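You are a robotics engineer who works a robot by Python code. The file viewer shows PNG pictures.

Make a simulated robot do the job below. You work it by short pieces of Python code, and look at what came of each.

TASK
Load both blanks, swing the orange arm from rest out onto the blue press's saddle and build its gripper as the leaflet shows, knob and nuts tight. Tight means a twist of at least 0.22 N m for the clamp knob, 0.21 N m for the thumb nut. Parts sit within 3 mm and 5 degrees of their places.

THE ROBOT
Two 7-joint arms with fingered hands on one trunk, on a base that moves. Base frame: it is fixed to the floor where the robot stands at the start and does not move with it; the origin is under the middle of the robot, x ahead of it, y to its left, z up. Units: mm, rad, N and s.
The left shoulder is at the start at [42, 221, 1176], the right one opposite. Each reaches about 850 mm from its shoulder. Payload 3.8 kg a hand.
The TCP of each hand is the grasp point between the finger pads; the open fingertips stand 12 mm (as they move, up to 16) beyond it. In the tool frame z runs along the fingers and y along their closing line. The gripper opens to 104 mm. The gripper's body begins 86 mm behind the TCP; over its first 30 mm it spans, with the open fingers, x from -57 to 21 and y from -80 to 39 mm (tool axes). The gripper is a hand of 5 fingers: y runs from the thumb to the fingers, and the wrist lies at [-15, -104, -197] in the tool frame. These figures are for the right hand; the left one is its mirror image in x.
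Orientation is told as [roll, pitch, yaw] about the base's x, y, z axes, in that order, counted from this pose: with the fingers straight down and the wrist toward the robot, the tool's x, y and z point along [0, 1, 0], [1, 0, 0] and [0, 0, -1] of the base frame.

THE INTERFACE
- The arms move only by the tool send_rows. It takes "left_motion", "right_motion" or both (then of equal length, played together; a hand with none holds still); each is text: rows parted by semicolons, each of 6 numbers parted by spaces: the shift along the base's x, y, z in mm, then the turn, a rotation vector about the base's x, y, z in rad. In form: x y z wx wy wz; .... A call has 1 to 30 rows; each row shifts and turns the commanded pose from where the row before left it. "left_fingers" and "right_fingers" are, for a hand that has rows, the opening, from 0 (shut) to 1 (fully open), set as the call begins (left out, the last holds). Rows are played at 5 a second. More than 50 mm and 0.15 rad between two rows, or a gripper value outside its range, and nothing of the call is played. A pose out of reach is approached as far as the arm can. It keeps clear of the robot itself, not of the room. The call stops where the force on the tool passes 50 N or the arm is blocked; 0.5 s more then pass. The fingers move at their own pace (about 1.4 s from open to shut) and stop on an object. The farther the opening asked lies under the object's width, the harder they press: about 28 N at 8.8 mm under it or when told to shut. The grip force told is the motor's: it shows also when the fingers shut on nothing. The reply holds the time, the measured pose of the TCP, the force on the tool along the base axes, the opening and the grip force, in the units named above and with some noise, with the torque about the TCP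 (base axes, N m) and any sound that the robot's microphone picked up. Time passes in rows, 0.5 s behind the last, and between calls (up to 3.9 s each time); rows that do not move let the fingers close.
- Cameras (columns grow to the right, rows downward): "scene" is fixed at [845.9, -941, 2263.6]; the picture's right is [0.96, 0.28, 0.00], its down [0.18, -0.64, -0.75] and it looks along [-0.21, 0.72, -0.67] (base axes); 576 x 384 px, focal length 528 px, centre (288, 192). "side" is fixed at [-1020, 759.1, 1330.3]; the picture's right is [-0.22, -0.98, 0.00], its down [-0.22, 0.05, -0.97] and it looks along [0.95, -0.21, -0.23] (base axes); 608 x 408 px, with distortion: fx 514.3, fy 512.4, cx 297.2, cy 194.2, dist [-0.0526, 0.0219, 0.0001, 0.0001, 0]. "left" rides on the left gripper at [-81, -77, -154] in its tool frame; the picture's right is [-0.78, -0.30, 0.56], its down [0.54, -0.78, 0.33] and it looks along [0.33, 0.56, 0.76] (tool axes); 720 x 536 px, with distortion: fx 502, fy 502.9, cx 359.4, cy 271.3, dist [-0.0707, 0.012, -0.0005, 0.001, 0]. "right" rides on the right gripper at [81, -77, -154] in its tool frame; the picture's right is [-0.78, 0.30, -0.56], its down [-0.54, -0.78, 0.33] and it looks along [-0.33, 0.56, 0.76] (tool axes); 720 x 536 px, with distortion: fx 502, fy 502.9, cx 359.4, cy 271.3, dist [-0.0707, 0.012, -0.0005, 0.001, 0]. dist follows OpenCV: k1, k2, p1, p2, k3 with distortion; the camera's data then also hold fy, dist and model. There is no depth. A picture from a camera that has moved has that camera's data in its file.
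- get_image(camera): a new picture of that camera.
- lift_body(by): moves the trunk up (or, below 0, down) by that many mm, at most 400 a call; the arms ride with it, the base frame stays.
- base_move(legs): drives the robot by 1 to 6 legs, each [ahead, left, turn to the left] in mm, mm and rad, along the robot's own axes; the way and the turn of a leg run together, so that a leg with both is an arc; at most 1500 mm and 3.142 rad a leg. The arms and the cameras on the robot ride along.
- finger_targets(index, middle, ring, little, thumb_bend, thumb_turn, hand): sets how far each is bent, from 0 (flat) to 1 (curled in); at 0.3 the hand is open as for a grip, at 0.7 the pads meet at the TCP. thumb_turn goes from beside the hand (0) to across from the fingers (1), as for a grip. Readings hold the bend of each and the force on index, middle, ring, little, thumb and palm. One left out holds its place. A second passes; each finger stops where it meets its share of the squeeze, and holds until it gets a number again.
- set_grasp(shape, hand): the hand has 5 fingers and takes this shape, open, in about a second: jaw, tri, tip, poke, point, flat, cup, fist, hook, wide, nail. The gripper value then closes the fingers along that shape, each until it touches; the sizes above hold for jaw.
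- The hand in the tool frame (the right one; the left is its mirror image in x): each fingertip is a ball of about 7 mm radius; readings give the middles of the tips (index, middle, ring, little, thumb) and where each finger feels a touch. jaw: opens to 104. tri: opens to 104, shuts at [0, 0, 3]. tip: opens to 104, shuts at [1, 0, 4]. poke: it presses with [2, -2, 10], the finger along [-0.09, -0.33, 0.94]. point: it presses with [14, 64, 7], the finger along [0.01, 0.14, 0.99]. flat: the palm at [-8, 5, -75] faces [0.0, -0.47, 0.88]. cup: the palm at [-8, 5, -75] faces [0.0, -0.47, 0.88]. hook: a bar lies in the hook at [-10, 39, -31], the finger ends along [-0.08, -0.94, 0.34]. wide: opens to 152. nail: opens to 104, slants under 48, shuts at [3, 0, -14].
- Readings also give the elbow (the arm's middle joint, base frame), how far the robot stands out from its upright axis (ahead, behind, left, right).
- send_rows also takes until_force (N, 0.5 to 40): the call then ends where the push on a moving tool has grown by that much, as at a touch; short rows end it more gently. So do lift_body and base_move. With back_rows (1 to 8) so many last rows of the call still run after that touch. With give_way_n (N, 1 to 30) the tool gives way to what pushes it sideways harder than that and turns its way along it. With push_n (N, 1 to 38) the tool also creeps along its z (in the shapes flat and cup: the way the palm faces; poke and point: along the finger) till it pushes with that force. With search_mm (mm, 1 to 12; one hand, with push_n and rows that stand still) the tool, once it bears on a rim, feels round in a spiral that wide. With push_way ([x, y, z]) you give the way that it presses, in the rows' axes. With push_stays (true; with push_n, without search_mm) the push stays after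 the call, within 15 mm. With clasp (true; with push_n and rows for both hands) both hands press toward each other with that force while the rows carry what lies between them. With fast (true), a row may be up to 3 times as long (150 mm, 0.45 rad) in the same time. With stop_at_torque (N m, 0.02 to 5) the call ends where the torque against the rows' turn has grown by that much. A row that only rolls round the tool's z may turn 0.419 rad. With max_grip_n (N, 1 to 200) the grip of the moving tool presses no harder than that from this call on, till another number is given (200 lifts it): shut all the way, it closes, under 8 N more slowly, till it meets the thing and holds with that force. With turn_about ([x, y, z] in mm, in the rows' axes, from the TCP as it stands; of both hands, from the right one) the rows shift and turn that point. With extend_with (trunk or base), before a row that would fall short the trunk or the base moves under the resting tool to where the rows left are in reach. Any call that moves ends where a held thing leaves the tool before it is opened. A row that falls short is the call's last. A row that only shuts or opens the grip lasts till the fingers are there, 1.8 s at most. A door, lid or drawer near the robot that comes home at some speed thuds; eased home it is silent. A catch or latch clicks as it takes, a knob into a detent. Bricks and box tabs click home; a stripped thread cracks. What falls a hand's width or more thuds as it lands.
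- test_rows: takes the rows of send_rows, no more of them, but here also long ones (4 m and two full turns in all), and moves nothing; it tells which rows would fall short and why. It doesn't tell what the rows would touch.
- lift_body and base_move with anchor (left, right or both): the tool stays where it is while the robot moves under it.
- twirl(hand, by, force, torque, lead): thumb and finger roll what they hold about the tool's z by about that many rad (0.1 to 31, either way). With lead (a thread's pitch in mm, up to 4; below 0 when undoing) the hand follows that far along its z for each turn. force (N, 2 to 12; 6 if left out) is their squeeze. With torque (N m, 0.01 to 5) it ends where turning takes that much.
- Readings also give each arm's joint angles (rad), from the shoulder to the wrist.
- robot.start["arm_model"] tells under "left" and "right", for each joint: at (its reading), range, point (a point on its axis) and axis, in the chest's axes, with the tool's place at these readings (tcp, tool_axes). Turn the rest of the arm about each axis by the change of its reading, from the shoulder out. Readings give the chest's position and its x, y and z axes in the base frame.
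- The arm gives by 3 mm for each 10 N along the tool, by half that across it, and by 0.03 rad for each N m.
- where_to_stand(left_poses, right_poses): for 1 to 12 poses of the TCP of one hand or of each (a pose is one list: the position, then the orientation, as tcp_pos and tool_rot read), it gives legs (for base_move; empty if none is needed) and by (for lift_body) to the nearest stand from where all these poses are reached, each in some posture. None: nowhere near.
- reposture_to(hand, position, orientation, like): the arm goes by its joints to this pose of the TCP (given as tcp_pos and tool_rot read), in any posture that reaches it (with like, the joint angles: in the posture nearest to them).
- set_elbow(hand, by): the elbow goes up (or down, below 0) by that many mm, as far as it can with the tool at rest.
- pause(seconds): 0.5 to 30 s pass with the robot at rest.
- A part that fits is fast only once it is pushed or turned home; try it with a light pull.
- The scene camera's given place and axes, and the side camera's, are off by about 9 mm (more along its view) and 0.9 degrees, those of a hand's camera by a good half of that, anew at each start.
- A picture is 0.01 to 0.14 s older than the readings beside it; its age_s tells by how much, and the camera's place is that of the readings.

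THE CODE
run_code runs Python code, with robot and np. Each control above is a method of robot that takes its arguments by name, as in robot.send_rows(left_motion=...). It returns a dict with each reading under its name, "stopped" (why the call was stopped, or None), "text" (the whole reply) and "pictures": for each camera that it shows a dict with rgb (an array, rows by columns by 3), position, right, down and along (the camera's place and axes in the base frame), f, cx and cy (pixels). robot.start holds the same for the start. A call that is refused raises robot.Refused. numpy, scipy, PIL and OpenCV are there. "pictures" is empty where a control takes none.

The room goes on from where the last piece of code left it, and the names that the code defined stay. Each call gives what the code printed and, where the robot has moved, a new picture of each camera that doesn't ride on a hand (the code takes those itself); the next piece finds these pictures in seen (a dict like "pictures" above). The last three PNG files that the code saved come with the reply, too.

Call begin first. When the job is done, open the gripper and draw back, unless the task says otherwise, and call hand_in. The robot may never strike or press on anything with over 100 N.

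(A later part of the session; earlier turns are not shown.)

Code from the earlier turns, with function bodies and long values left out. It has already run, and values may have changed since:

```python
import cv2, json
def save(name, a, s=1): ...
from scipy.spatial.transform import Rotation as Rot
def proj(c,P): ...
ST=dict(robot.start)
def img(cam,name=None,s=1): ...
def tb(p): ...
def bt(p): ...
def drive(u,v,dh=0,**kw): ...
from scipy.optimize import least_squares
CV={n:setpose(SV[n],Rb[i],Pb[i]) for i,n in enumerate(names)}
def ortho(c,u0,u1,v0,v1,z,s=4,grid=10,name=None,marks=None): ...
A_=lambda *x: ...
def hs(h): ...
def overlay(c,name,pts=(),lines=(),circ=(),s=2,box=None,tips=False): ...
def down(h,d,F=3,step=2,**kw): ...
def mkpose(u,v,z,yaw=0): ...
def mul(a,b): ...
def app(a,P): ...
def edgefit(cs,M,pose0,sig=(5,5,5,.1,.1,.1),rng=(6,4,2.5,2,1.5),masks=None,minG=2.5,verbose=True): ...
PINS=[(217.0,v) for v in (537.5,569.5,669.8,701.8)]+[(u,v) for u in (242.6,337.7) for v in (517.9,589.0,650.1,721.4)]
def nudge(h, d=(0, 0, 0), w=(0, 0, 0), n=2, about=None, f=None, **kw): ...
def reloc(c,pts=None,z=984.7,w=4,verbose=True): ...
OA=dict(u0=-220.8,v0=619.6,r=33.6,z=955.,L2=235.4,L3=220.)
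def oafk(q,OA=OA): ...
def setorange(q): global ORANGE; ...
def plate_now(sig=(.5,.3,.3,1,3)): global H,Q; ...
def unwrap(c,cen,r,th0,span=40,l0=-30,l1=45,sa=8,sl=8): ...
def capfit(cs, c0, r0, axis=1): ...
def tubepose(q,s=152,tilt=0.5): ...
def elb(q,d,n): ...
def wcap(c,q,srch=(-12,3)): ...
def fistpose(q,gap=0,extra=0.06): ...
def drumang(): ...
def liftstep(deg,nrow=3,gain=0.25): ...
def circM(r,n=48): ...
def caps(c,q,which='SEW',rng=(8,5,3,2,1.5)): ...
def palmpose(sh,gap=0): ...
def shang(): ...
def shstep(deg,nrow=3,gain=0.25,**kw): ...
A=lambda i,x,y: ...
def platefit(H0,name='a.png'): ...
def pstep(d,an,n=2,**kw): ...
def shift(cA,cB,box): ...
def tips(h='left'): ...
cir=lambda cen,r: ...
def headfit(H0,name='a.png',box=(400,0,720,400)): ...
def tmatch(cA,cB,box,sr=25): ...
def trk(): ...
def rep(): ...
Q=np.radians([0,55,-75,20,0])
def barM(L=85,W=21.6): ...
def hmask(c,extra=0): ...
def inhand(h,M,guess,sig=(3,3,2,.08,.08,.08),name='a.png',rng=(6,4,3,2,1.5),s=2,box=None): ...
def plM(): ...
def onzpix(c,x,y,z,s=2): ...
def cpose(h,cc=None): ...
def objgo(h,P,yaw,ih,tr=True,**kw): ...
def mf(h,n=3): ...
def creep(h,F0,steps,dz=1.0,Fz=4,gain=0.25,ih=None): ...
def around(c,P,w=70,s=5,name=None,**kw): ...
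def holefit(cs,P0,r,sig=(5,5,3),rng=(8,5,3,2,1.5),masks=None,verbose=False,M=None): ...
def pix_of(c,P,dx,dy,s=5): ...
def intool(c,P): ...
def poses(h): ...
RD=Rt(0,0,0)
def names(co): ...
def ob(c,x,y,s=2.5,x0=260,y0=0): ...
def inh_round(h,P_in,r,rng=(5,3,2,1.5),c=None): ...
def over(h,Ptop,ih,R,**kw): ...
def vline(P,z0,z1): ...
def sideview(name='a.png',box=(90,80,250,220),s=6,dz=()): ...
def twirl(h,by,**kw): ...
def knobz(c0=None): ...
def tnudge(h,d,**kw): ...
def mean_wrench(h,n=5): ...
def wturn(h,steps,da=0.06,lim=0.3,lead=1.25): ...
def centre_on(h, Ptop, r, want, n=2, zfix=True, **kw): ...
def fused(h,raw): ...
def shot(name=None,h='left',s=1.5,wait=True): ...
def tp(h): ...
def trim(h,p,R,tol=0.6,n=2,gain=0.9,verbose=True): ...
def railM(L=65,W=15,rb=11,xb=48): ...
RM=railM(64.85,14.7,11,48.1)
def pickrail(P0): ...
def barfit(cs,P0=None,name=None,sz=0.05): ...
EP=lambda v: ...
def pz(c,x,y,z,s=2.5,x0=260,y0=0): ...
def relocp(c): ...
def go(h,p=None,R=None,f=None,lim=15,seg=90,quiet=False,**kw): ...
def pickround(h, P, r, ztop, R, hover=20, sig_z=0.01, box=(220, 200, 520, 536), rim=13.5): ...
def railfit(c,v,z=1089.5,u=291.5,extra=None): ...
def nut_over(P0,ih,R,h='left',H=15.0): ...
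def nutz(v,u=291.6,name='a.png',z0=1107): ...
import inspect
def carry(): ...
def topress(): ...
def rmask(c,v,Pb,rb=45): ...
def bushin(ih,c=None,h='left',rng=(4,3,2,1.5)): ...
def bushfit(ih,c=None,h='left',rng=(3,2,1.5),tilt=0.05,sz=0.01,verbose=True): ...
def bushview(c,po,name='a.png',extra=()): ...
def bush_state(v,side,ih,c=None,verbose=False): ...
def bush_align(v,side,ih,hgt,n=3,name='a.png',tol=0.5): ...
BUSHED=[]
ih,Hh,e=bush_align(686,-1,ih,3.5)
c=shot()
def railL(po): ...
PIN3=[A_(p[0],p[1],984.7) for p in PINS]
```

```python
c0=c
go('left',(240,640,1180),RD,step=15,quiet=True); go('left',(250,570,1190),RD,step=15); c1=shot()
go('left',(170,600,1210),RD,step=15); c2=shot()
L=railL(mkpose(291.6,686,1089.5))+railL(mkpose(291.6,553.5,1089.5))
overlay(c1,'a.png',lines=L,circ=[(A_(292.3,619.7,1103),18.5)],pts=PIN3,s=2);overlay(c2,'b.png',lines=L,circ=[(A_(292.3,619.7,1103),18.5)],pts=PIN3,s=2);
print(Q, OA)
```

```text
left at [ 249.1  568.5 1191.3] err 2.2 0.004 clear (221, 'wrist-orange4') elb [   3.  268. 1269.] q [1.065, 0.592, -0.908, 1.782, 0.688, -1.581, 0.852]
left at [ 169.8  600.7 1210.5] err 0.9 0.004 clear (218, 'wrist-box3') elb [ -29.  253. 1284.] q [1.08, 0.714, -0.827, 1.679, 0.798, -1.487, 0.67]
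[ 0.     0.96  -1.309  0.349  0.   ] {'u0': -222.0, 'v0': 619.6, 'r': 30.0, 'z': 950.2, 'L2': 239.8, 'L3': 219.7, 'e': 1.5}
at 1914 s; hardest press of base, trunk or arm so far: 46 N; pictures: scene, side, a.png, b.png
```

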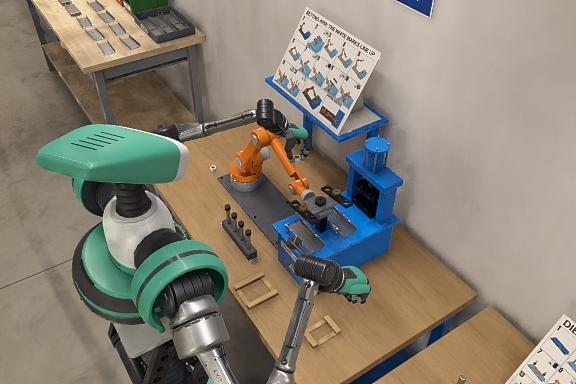

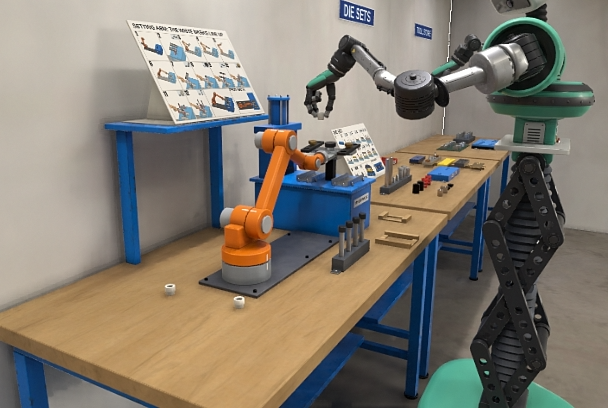

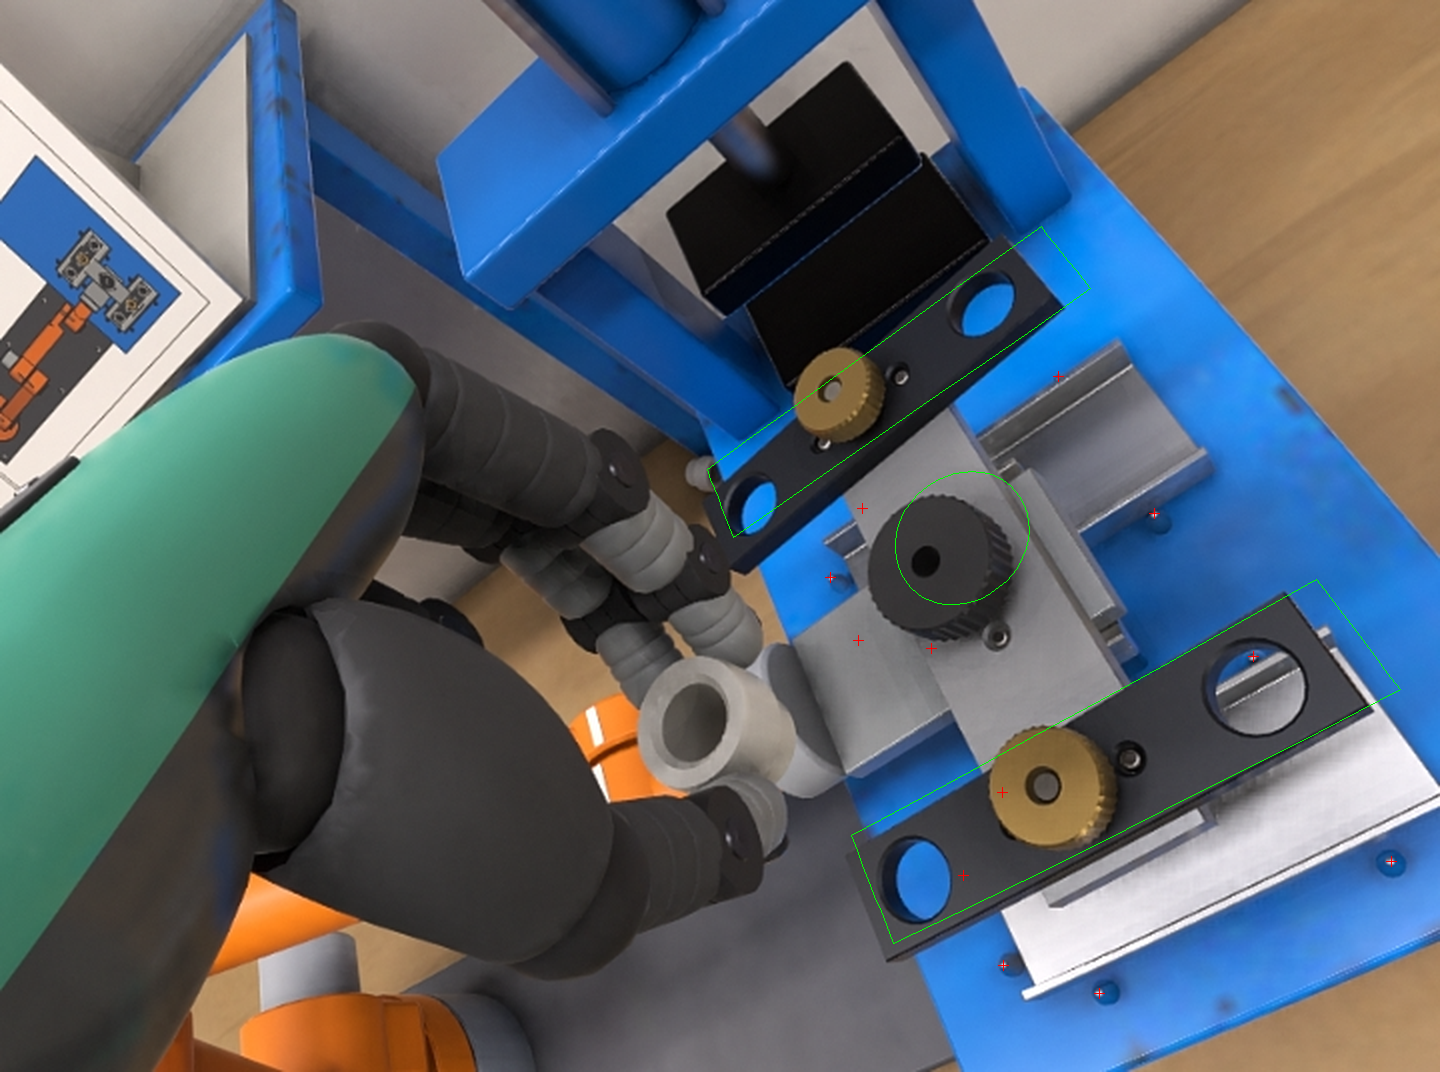

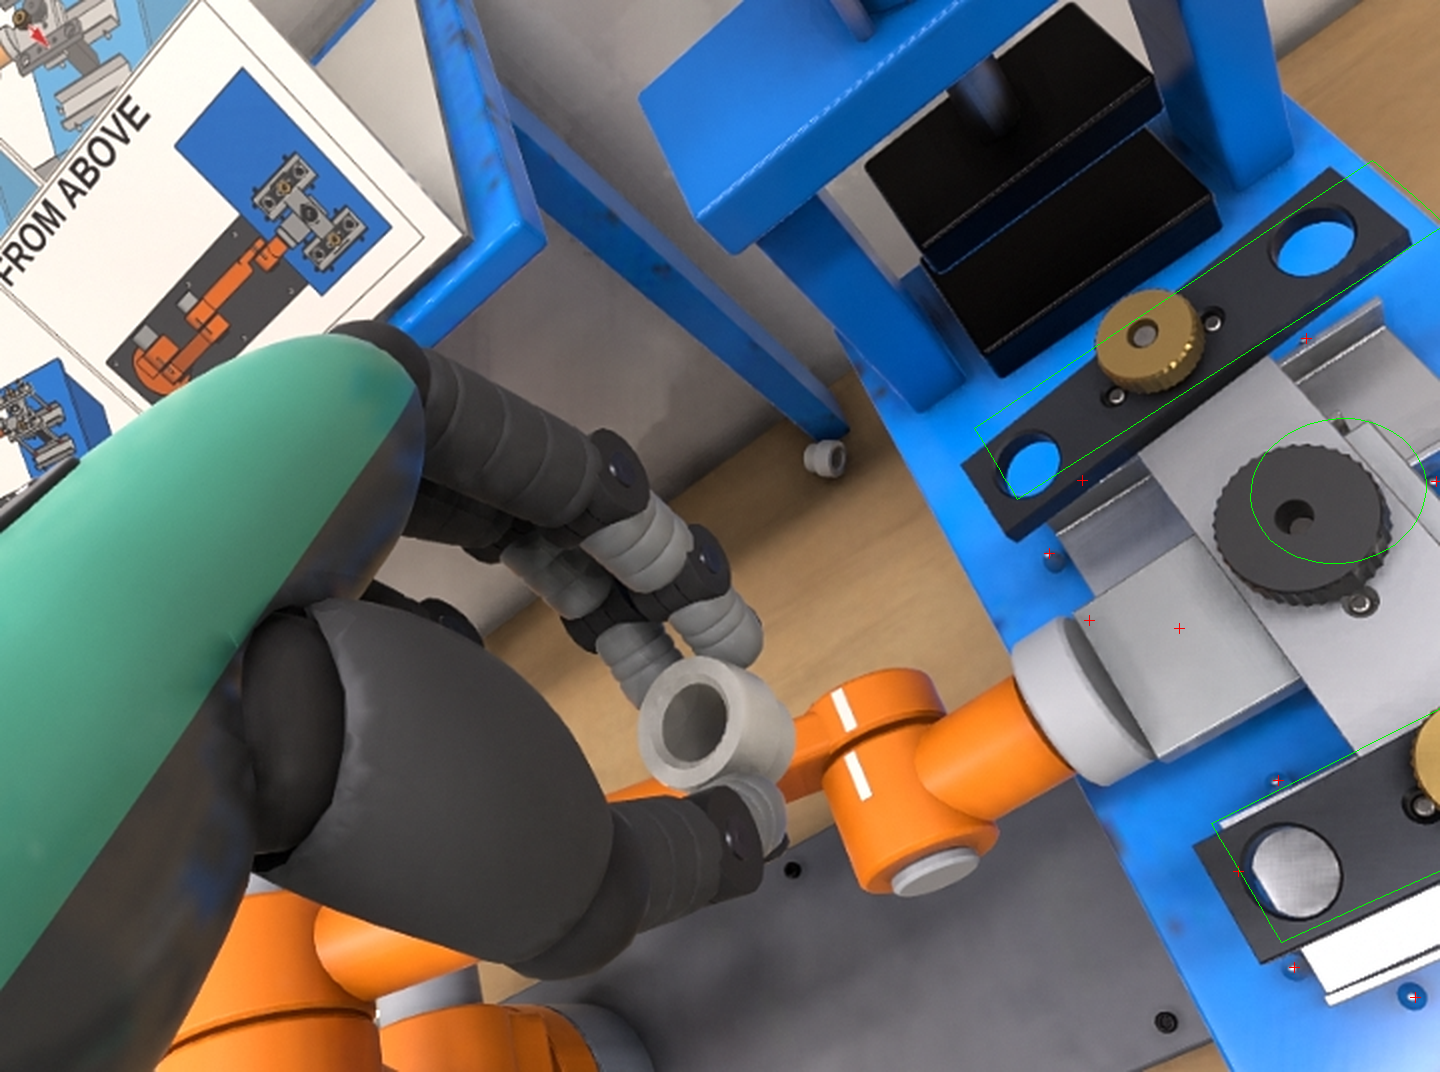

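```python
HM=np.vstack([RM+A_(0,66.2,0,0,0,0),RM+A_(0,-66.2,0,0,0,0)])
def headmask(c,po,held=True):
    m=hmask(c,4)
    for P_,r_ in [((0,66.2,10),17),((0,-66.2,10),17)]+[((*b,8),16) for b in BUSHH]:
        P_=app(po,[P_])[0]; x,y=proj(c,bt(P_))[0]; cv2.circle(m,(int(x),int(y)),int(r_*502/np.linalg.norm(P_-tb(c['position']))),0,-1)
    if held and c['hand']=='left': cv2.circle(m,(358,362),46,0,-1)
    return m
BUSHH=[]
def headfit(cs,p0=None,rng=(9,6,4,3,2,1.5),held=True):
    po=mkpose(291.8,619.8,1089.5) if p0 is None else p0
    return edgefit(cs,HM,po,sig=(10,10,5,.1,.1,.1),rng=rng,masks=[headmask(c,po,held) for c in cs])
def headL(po): return railL(mul(po,mkpose(0,66.2,0)))+railL(mul(po,mkpose(0,-66.2,0)))
cs=[reloc(dict(x)) for x in (c1,c2)]+[c0]
p0=(Rot.from_euler('y',-0.05).as_matrix(),A_(284,619,1089.5))
po=headfit(cs,p0); po=headfit(cs,po,rng=(3,2,1.5))
overlay(cs[0],'a.png',lines=headL(po),pts=PIN3,s=2);
```

```text
reloc 5 [-0.309  0.24  -0.686 -0.    -0.001 -0.   ] [-0.2  0.1 -0.2 -0.1  0.3  0.1 -0.1 -0.1  0.2  0. ]
reloc 5 [-0.786  0.276 -0.222  0.     0.    -0.   ] [-0.2 -0.1  0.2 -0.   0.2  0.1  0.1 -0.2 -0.7  0.1]
fit pos [ 283.16  617.91 1091.16] rpy(deg) [-0.36 -7.64  1.15] n 791 / 1656 med 0.42
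fit pos [ 283.13  617.88 1091.12] rpy(deg) [-0.29 -7.69  1.12] n 785 / 1656 med 0.37
at 1914 s; hardest press of base, trunk or arm so far: 46 N; pictures: a.png
```

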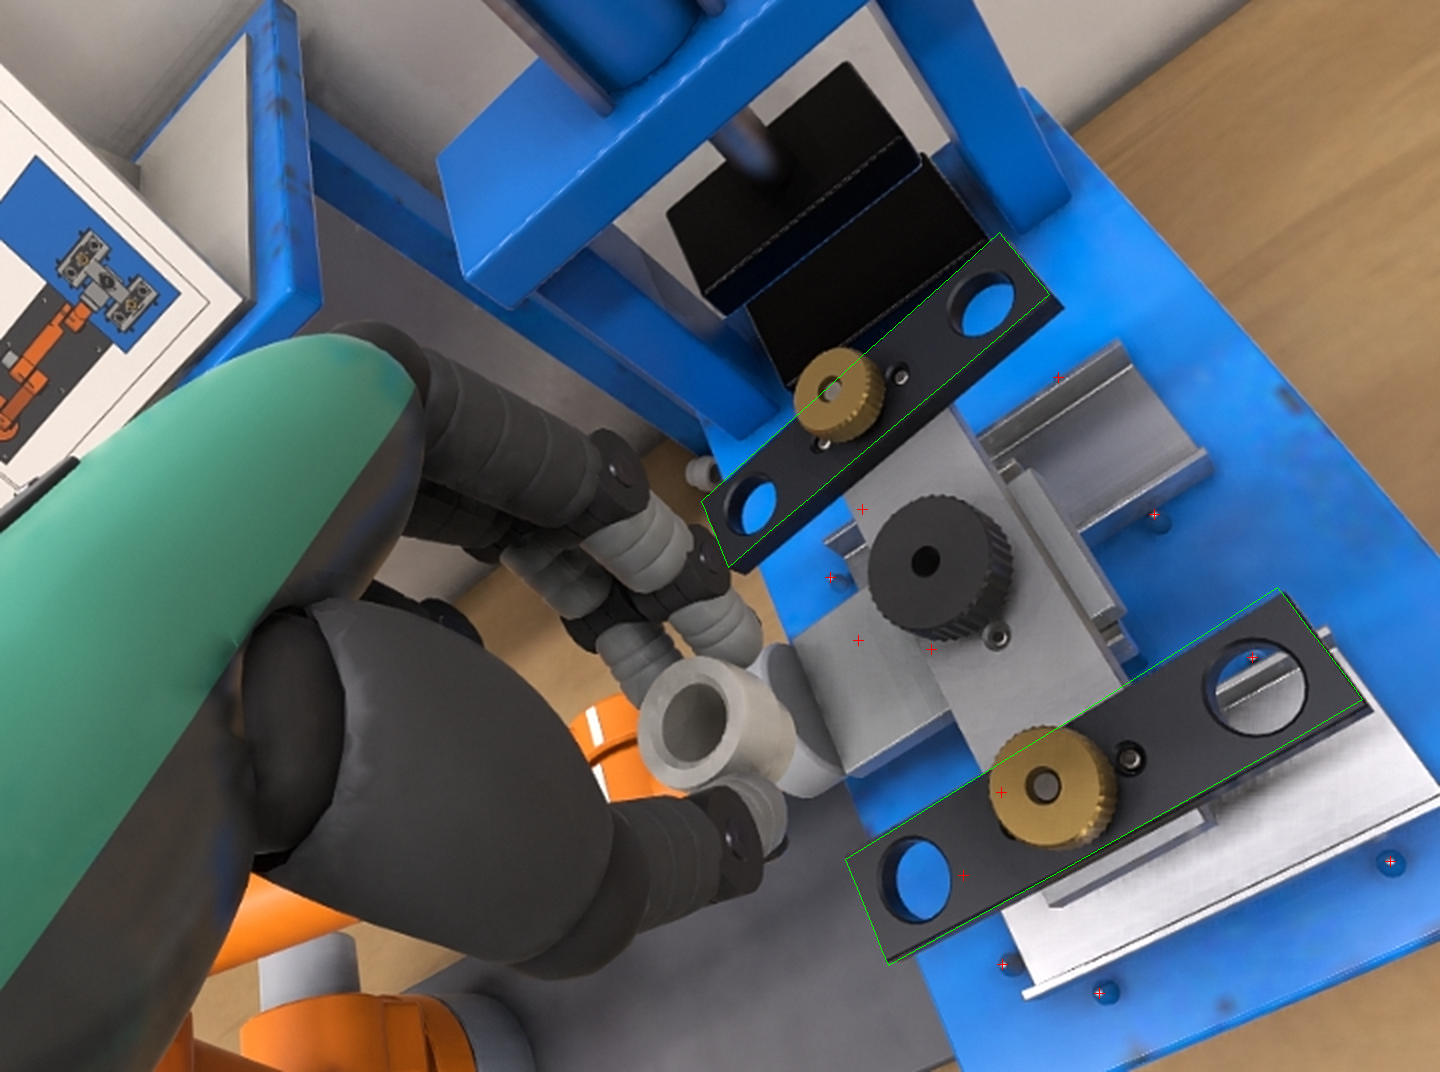

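```python
pof=headfit([CV['f1']],po,held=False)
def joints(po):
    W=app(po,[(-140.3,0,-18)])[0]; e=Rot.from_matrix(po[0]).as_euler('xyz')
    f=lambda q:np.r_[oafk(q)['W']-W,(q[1]+q[2]+q[3]+e[1])*140,(q[4]-e[0])*100]
    q=least_squares(f,Q).x; return np.degrees(q-Q).round(2),W.round(1)
print(joints(pof),joints(po))
import linecache
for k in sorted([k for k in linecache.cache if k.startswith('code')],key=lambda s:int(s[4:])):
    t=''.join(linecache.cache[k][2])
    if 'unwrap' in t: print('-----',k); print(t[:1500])
```

```text
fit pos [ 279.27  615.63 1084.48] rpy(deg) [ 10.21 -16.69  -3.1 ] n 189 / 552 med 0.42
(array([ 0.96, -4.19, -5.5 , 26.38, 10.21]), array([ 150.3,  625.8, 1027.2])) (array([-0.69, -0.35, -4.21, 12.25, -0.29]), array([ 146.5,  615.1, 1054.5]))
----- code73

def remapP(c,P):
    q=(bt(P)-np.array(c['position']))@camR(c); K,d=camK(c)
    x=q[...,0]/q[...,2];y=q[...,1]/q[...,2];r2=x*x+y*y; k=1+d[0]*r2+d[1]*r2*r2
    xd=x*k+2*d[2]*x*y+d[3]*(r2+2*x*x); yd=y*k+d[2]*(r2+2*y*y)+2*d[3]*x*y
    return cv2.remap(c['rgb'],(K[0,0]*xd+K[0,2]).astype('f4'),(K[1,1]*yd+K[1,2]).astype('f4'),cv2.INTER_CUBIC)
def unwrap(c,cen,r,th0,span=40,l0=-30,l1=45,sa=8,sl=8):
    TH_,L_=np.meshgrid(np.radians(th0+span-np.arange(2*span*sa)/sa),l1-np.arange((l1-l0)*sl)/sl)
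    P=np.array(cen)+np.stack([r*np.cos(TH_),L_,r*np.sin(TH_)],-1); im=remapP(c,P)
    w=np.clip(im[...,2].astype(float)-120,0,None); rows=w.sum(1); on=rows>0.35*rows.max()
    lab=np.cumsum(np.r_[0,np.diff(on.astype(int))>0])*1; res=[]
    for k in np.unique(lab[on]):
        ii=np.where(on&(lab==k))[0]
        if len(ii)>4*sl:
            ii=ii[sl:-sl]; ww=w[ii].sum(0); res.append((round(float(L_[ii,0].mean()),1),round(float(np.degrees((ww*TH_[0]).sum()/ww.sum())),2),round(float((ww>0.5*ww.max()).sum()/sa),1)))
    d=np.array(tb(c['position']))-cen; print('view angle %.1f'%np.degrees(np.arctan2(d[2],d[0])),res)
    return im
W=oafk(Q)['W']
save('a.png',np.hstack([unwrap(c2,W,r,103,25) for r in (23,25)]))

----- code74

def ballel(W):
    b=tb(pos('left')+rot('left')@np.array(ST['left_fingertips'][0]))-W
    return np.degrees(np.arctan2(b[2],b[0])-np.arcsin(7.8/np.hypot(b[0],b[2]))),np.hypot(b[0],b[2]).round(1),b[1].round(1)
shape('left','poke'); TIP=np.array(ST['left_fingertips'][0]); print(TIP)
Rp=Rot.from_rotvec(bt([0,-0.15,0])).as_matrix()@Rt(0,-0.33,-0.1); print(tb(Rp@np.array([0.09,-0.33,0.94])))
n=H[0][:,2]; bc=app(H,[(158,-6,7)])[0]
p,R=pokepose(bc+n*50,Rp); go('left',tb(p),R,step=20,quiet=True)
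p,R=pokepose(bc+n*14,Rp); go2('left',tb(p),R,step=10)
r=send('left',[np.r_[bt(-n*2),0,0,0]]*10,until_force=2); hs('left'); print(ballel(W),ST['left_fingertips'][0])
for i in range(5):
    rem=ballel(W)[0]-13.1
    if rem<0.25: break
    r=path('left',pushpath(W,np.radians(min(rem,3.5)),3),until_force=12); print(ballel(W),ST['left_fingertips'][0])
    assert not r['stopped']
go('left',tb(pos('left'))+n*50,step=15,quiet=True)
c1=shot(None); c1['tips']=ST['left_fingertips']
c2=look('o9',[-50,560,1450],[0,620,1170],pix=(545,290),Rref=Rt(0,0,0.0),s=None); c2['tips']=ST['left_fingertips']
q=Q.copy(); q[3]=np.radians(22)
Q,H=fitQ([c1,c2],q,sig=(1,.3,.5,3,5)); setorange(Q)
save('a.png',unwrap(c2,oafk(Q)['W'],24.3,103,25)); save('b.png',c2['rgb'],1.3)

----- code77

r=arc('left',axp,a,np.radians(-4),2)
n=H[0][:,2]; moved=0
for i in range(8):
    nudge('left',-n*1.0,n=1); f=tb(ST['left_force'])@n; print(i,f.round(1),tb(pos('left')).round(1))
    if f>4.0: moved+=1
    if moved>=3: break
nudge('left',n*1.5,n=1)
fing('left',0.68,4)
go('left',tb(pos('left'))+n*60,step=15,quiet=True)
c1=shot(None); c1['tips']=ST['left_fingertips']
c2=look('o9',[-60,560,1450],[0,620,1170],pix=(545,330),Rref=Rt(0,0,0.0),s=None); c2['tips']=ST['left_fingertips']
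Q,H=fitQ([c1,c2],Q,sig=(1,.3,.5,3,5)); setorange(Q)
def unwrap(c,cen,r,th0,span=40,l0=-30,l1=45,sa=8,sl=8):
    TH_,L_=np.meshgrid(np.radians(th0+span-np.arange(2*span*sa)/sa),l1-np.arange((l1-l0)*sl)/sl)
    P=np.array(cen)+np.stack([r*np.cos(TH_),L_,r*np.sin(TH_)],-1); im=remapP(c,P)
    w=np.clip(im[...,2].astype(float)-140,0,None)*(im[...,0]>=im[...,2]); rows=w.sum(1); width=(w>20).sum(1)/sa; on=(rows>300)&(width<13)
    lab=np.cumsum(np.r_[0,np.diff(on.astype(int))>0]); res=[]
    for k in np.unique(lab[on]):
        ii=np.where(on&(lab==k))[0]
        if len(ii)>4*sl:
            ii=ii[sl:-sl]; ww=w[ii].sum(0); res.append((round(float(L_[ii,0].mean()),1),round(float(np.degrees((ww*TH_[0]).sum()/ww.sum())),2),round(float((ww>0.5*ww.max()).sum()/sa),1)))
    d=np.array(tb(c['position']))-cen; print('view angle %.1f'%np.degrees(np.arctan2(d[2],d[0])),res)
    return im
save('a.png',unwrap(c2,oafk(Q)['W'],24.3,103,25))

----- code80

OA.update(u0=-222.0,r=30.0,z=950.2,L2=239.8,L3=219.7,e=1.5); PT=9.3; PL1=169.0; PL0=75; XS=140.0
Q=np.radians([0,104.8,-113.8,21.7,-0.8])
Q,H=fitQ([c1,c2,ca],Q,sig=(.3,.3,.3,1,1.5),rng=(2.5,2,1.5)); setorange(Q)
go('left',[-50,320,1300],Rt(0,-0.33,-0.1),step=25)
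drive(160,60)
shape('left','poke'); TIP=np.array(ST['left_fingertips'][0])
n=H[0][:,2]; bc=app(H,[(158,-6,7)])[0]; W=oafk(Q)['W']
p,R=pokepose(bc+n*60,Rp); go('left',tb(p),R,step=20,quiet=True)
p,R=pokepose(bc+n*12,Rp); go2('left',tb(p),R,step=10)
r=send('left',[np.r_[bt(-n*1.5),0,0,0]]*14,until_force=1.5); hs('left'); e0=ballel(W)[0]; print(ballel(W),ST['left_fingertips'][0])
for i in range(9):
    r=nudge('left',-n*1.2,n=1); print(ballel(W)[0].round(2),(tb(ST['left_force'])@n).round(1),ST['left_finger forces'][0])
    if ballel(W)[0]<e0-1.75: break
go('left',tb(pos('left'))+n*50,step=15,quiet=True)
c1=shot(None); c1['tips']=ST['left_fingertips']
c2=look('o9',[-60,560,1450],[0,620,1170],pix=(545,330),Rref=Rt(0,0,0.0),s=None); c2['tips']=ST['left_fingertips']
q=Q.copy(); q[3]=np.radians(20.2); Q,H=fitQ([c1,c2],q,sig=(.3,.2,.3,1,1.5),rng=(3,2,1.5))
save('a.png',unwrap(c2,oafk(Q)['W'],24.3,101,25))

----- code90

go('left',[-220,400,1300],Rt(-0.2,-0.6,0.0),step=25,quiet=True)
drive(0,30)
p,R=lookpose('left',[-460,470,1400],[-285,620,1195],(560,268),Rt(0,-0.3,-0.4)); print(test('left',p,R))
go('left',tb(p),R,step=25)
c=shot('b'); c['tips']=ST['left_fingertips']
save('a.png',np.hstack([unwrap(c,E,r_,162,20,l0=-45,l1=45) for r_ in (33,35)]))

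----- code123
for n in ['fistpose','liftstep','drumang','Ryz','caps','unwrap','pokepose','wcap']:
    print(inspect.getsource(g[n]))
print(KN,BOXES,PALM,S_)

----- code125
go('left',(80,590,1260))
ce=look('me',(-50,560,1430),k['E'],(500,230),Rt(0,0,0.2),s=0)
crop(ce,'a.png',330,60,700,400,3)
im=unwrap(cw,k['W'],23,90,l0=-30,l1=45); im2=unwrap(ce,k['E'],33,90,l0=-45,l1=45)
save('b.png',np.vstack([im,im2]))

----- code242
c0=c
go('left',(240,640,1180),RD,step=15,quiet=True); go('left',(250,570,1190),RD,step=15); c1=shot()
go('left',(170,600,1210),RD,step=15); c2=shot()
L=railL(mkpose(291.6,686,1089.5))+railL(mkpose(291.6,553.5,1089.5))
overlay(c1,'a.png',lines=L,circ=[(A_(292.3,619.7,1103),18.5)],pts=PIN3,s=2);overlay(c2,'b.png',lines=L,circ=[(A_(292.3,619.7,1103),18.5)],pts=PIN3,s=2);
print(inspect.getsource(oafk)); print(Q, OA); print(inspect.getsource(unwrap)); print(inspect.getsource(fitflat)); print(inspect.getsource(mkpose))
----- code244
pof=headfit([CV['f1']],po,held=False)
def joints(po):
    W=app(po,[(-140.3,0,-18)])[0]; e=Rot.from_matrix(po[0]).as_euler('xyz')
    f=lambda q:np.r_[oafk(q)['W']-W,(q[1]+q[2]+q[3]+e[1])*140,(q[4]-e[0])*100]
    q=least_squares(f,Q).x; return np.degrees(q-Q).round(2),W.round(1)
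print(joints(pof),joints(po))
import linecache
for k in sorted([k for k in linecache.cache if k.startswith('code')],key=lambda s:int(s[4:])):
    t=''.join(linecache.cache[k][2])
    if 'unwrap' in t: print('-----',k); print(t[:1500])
at 1914 s; hardest press of base, trunk or arm so far: 46 N; pictures: none, as the robot has not moved
```

```python
overlay(CV['f1'],'a.png',lines=headL(po),pts=PIN3,s=2,box=(380,100,720,536))
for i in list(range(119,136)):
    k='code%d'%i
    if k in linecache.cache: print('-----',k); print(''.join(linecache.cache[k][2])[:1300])
```

```text
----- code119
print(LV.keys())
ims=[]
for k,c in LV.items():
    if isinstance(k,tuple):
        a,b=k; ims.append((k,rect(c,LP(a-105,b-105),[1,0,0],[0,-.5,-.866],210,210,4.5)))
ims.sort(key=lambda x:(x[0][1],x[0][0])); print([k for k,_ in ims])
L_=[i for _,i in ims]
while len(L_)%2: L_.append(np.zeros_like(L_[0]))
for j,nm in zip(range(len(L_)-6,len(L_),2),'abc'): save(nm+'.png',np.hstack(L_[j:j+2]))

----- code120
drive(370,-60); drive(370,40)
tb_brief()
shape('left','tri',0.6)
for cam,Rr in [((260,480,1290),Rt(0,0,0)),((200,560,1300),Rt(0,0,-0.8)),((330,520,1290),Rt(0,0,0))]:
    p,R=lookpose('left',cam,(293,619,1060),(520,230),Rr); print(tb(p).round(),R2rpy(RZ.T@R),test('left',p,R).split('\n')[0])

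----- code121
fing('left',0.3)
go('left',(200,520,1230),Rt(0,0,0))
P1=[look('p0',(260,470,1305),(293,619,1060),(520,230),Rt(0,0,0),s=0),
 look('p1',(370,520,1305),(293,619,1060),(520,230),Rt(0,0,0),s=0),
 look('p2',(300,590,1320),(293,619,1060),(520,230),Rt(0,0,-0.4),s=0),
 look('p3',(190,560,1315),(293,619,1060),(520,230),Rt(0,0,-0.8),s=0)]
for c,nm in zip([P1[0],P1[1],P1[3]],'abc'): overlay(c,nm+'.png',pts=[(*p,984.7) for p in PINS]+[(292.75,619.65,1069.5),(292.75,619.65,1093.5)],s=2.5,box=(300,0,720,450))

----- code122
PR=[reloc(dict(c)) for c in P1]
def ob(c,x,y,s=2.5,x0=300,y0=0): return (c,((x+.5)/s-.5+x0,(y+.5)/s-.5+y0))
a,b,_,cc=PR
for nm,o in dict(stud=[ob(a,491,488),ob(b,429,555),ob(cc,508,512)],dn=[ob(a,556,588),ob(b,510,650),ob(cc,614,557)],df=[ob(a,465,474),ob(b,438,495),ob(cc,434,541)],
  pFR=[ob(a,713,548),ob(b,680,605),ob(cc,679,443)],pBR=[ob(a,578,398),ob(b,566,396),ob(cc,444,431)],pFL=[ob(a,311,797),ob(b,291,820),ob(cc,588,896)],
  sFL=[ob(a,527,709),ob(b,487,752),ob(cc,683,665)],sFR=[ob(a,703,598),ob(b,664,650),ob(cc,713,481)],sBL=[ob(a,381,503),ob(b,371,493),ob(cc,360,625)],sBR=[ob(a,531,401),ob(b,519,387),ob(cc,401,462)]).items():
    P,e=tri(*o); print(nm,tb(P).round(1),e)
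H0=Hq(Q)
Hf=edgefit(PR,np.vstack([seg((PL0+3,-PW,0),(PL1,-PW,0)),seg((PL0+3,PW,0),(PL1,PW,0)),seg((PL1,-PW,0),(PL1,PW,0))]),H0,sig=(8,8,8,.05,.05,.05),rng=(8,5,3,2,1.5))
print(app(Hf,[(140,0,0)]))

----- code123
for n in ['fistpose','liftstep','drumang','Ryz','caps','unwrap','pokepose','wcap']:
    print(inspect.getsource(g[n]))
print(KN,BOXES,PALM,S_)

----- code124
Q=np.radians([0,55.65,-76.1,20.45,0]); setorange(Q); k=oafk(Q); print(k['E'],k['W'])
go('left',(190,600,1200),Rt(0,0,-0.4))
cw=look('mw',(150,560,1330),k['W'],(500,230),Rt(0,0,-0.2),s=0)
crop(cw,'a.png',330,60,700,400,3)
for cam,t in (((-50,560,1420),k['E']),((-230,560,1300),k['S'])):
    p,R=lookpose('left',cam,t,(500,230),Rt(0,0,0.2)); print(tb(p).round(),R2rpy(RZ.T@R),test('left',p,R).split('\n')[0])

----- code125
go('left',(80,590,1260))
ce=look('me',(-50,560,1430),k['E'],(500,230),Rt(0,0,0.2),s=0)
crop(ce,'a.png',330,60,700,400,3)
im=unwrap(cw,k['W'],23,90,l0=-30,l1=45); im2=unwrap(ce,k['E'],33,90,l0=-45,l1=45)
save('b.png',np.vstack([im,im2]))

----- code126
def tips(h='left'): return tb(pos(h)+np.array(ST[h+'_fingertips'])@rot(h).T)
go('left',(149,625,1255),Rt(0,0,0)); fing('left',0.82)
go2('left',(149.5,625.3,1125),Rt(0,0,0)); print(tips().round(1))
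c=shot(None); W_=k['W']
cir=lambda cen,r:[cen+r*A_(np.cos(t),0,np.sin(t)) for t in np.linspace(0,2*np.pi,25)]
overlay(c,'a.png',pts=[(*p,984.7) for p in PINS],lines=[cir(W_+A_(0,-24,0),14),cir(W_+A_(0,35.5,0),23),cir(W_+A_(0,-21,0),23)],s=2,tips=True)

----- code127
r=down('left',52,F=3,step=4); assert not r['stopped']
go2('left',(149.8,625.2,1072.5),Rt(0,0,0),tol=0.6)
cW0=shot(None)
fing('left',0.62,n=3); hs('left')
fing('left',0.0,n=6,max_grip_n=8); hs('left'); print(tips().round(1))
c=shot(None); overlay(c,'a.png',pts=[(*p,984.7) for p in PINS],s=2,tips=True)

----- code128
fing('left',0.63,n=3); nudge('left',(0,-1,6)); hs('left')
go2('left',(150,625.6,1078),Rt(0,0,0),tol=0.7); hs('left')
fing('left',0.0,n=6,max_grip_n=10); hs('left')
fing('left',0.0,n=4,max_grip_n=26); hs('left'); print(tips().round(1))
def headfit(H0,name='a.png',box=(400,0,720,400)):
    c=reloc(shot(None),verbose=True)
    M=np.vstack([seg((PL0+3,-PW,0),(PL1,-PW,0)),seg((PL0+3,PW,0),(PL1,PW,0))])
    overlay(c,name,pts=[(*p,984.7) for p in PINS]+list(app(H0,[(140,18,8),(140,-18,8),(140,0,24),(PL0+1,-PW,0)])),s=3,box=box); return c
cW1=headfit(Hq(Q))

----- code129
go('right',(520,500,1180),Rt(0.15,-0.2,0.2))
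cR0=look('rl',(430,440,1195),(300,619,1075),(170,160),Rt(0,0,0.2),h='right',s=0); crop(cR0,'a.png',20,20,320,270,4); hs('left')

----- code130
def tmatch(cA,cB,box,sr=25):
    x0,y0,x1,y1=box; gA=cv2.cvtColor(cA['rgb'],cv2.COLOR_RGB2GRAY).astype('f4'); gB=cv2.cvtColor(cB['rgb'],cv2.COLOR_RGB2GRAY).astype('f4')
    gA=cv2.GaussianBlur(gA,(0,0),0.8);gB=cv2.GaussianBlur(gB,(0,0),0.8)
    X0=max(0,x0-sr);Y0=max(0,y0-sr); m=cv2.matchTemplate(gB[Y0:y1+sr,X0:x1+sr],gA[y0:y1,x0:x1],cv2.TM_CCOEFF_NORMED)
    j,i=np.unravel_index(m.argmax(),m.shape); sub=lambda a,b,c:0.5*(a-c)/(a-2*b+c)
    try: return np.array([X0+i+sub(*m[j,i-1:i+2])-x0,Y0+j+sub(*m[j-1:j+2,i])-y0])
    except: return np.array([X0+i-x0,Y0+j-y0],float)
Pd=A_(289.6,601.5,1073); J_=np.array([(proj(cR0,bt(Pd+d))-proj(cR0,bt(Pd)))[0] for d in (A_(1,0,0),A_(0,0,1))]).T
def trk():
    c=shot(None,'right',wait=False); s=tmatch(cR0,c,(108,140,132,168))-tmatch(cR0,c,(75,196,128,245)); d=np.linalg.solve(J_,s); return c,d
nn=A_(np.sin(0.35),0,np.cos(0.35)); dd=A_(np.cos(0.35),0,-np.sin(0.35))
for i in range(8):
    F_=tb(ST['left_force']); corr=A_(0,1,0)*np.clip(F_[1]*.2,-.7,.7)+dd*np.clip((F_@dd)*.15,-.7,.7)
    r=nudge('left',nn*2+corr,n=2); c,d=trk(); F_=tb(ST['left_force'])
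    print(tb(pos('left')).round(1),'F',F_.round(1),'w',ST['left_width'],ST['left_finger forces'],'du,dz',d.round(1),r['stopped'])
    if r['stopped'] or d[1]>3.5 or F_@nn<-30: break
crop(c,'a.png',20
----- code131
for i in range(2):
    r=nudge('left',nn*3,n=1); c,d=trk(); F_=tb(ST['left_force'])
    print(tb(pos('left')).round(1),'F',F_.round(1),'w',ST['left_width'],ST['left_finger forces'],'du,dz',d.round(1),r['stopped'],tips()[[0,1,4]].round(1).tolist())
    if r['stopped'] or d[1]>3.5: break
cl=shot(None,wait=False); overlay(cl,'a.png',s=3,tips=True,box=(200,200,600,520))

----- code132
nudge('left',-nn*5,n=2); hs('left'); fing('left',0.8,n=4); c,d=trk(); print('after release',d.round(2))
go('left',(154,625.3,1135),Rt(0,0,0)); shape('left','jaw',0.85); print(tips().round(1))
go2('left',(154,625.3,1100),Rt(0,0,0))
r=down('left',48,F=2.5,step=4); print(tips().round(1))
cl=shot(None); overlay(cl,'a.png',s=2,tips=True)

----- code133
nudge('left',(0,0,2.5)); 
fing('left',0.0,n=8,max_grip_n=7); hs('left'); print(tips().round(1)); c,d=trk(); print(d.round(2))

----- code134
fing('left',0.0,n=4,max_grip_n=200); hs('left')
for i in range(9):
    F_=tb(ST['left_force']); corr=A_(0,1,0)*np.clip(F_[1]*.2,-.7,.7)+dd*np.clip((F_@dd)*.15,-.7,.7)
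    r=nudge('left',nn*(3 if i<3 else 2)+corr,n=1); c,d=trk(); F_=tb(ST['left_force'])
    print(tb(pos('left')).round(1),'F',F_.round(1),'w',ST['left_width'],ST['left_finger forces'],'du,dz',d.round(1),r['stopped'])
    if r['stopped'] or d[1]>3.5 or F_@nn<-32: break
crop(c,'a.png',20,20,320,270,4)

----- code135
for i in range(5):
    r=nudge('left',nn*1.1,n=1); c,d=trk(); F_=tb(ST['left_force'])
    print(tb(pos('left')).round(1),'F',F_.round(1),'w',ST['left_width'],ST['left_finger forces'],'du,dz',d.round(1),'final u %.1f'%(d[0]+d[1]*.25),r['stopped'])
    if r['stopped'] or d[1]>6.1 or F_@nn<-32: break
at 1914 s; hardest press of base, trunk or arm so far: 46 N; pictures: a.png
```

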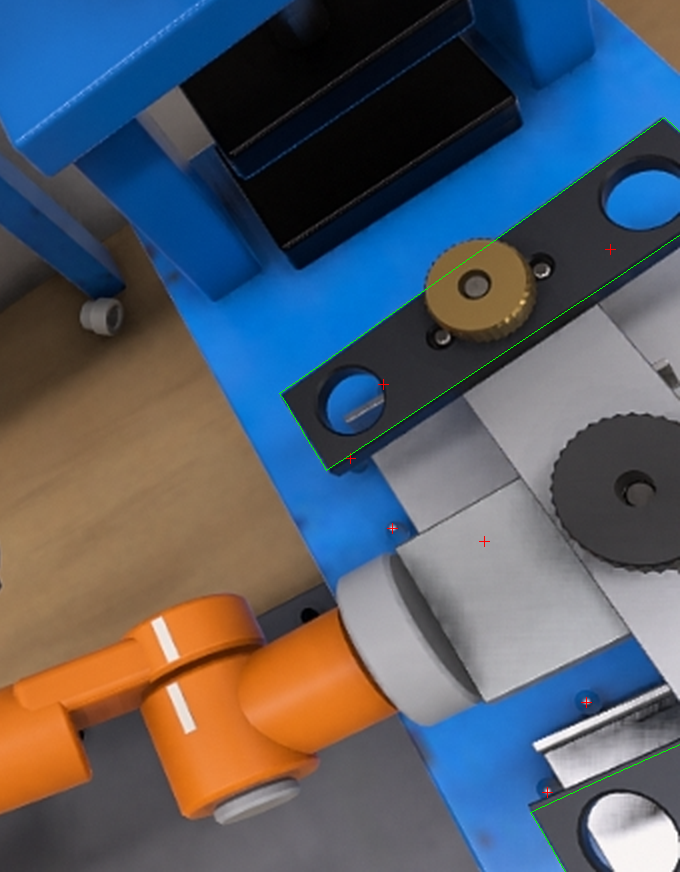

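```python
CV['h1'],CV['h2']=cs[0],cs[1]; HP=po
Q_nom=np.radians([0,55.0,-75.0,20.0,0]); Qs=Q_nom+np.radians([-0.2,0,-4.7,12.4,0]); setorange(Qs)
ims=[ortho(x,20,200,880,1030,800.5,s=4) for x in (CV['f1'],CV['f3'])]
save('a.png',np.hstack(ims))
ims=[ortho(x,70,140,900,970,812.5,s=9) for x in (CV['f3'],CV['h2'])]
save('b.png',np.hstack(ims))
save('c.png',ortho(CV['f3'],-450,250,500,1050,800.5,s=2,grid=50))
```

```text
at 1914 s; hardest press of base, trunk or arm so far: 46 N; pictures: a.png, b.png, c.png
```

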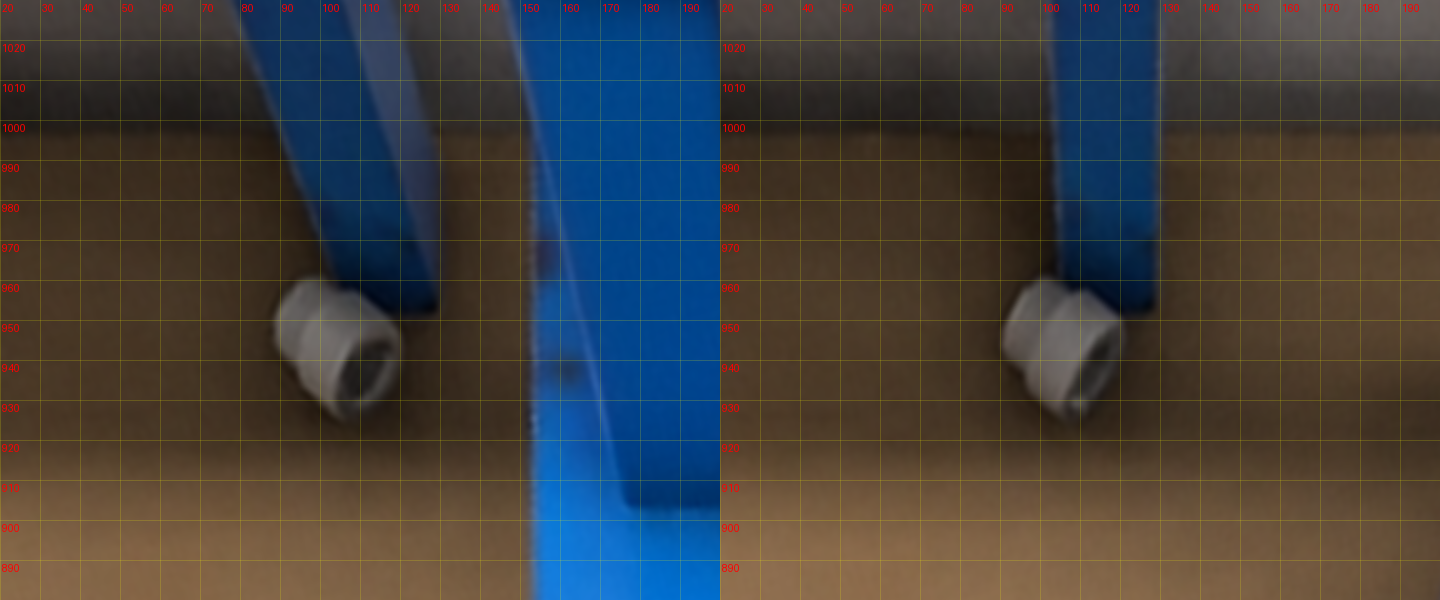

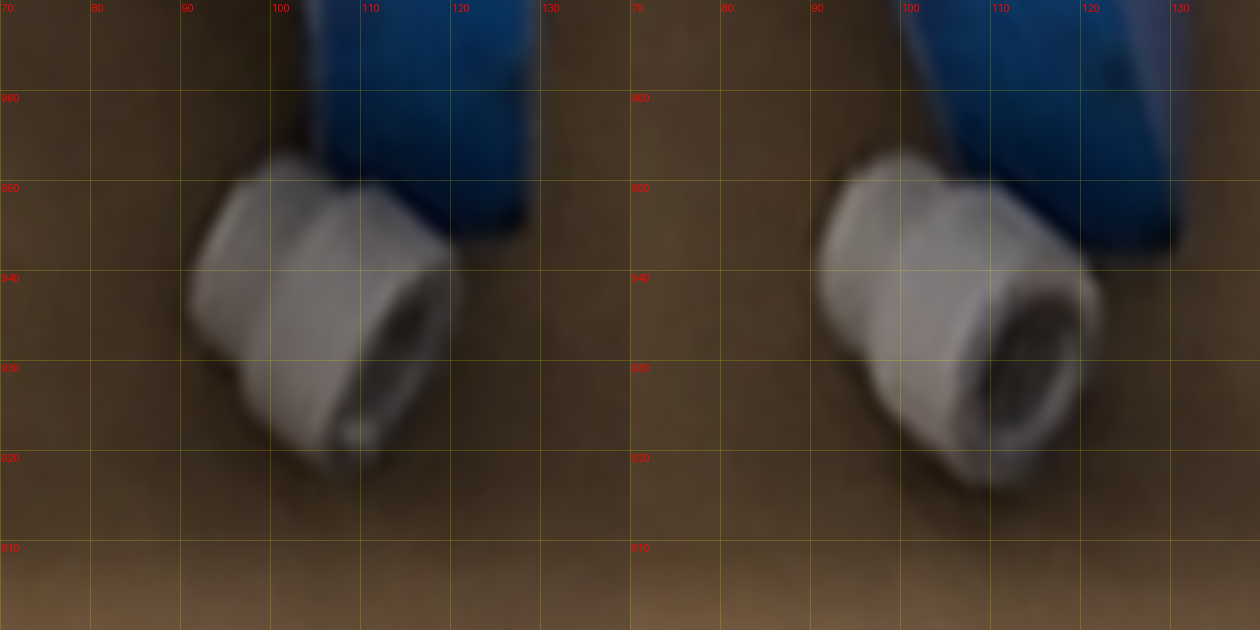

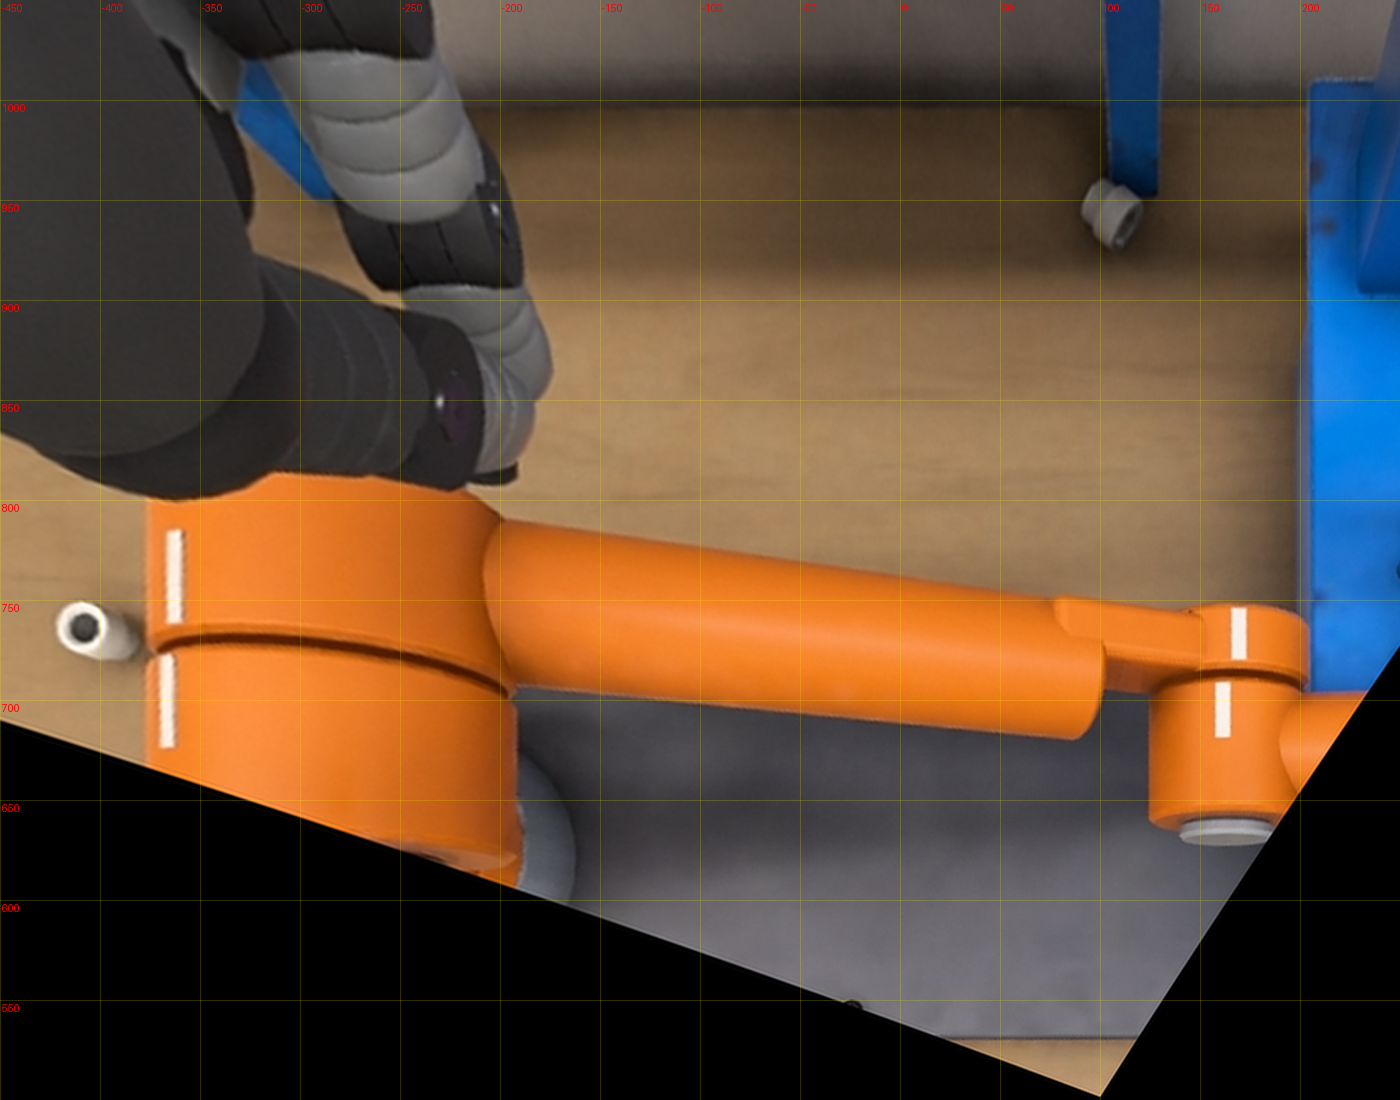

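```python
go('left',(128,453,1250),RD,step=25,quiet=True)
drive(368,10); drive(-80,10); hs('left')
go('left',(-300,420,1050),RD,step=25,quiet=True); go('left',(-300,400,850),RD,step=25)
r=down('left',22,F=2,step=4); r=down('left',14,F=1.5,step=1)
ih,pb,c=bushfit(ih); bushview(c,pb)
cs_=img('scene'); cd_=img('side'); save('b.png',cs_['rgb'],2.5); save('c.png',cd_['rgb'],2.5)
```

```text
drive (array([369.053,   6.98 ]), np.float64(0.007661331148775652)) None
drive (array([-84.293,  14.113]), np.float64(0.0016613311487756466)) None
left p [-319.6  438.9 1250.1] F [ 0.6 -0.1  0.5] M [-0.02 -0.04  0.02] w 17.0 g 3.5 ff [1.8, 2.2, 0.0, 0.0, 3.8, 0.0] stop None
left at [-300.8  399.5  849.6] err 1.0 0.004 clear (151, 'wrist-box4') elb [-523.   84. 1190.] q [0.253, 0.929, -1.033, 1.824, 0.066, -0.845, 1.213]
left p [-300.2  398.4  827.9] F [-0.5  0.5  0.1] M [0.02 0.01 0.01] w 16.9 g 2.8 ff [1.9, 2.2, 0.0, 0.0, 3.7, 0.0] stop None
left p [-298.6  399.5  819.2] F [-0.2  0.8  1. ] M [ 0.04 -0.   -0.01] w 16.9 g 2.8 ff [1.9, 2.4, 0.1, 0.1, 4.1, 0.0] stop stopped in row 13 (left hand): the force on the tool changed by as much as was asked; the commanded pose now lies on the row's line, as far along as the tool got
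fit pos [-299.77  398.25  820.64] rpy(deg) [-0.67 -0.46  0.  ] n 76 / 76 med 0.23
at 1933 s; hardest press of base, trunk or arm so far: 46 N; pictures: scene, side, a.png, b.png, c.png
```

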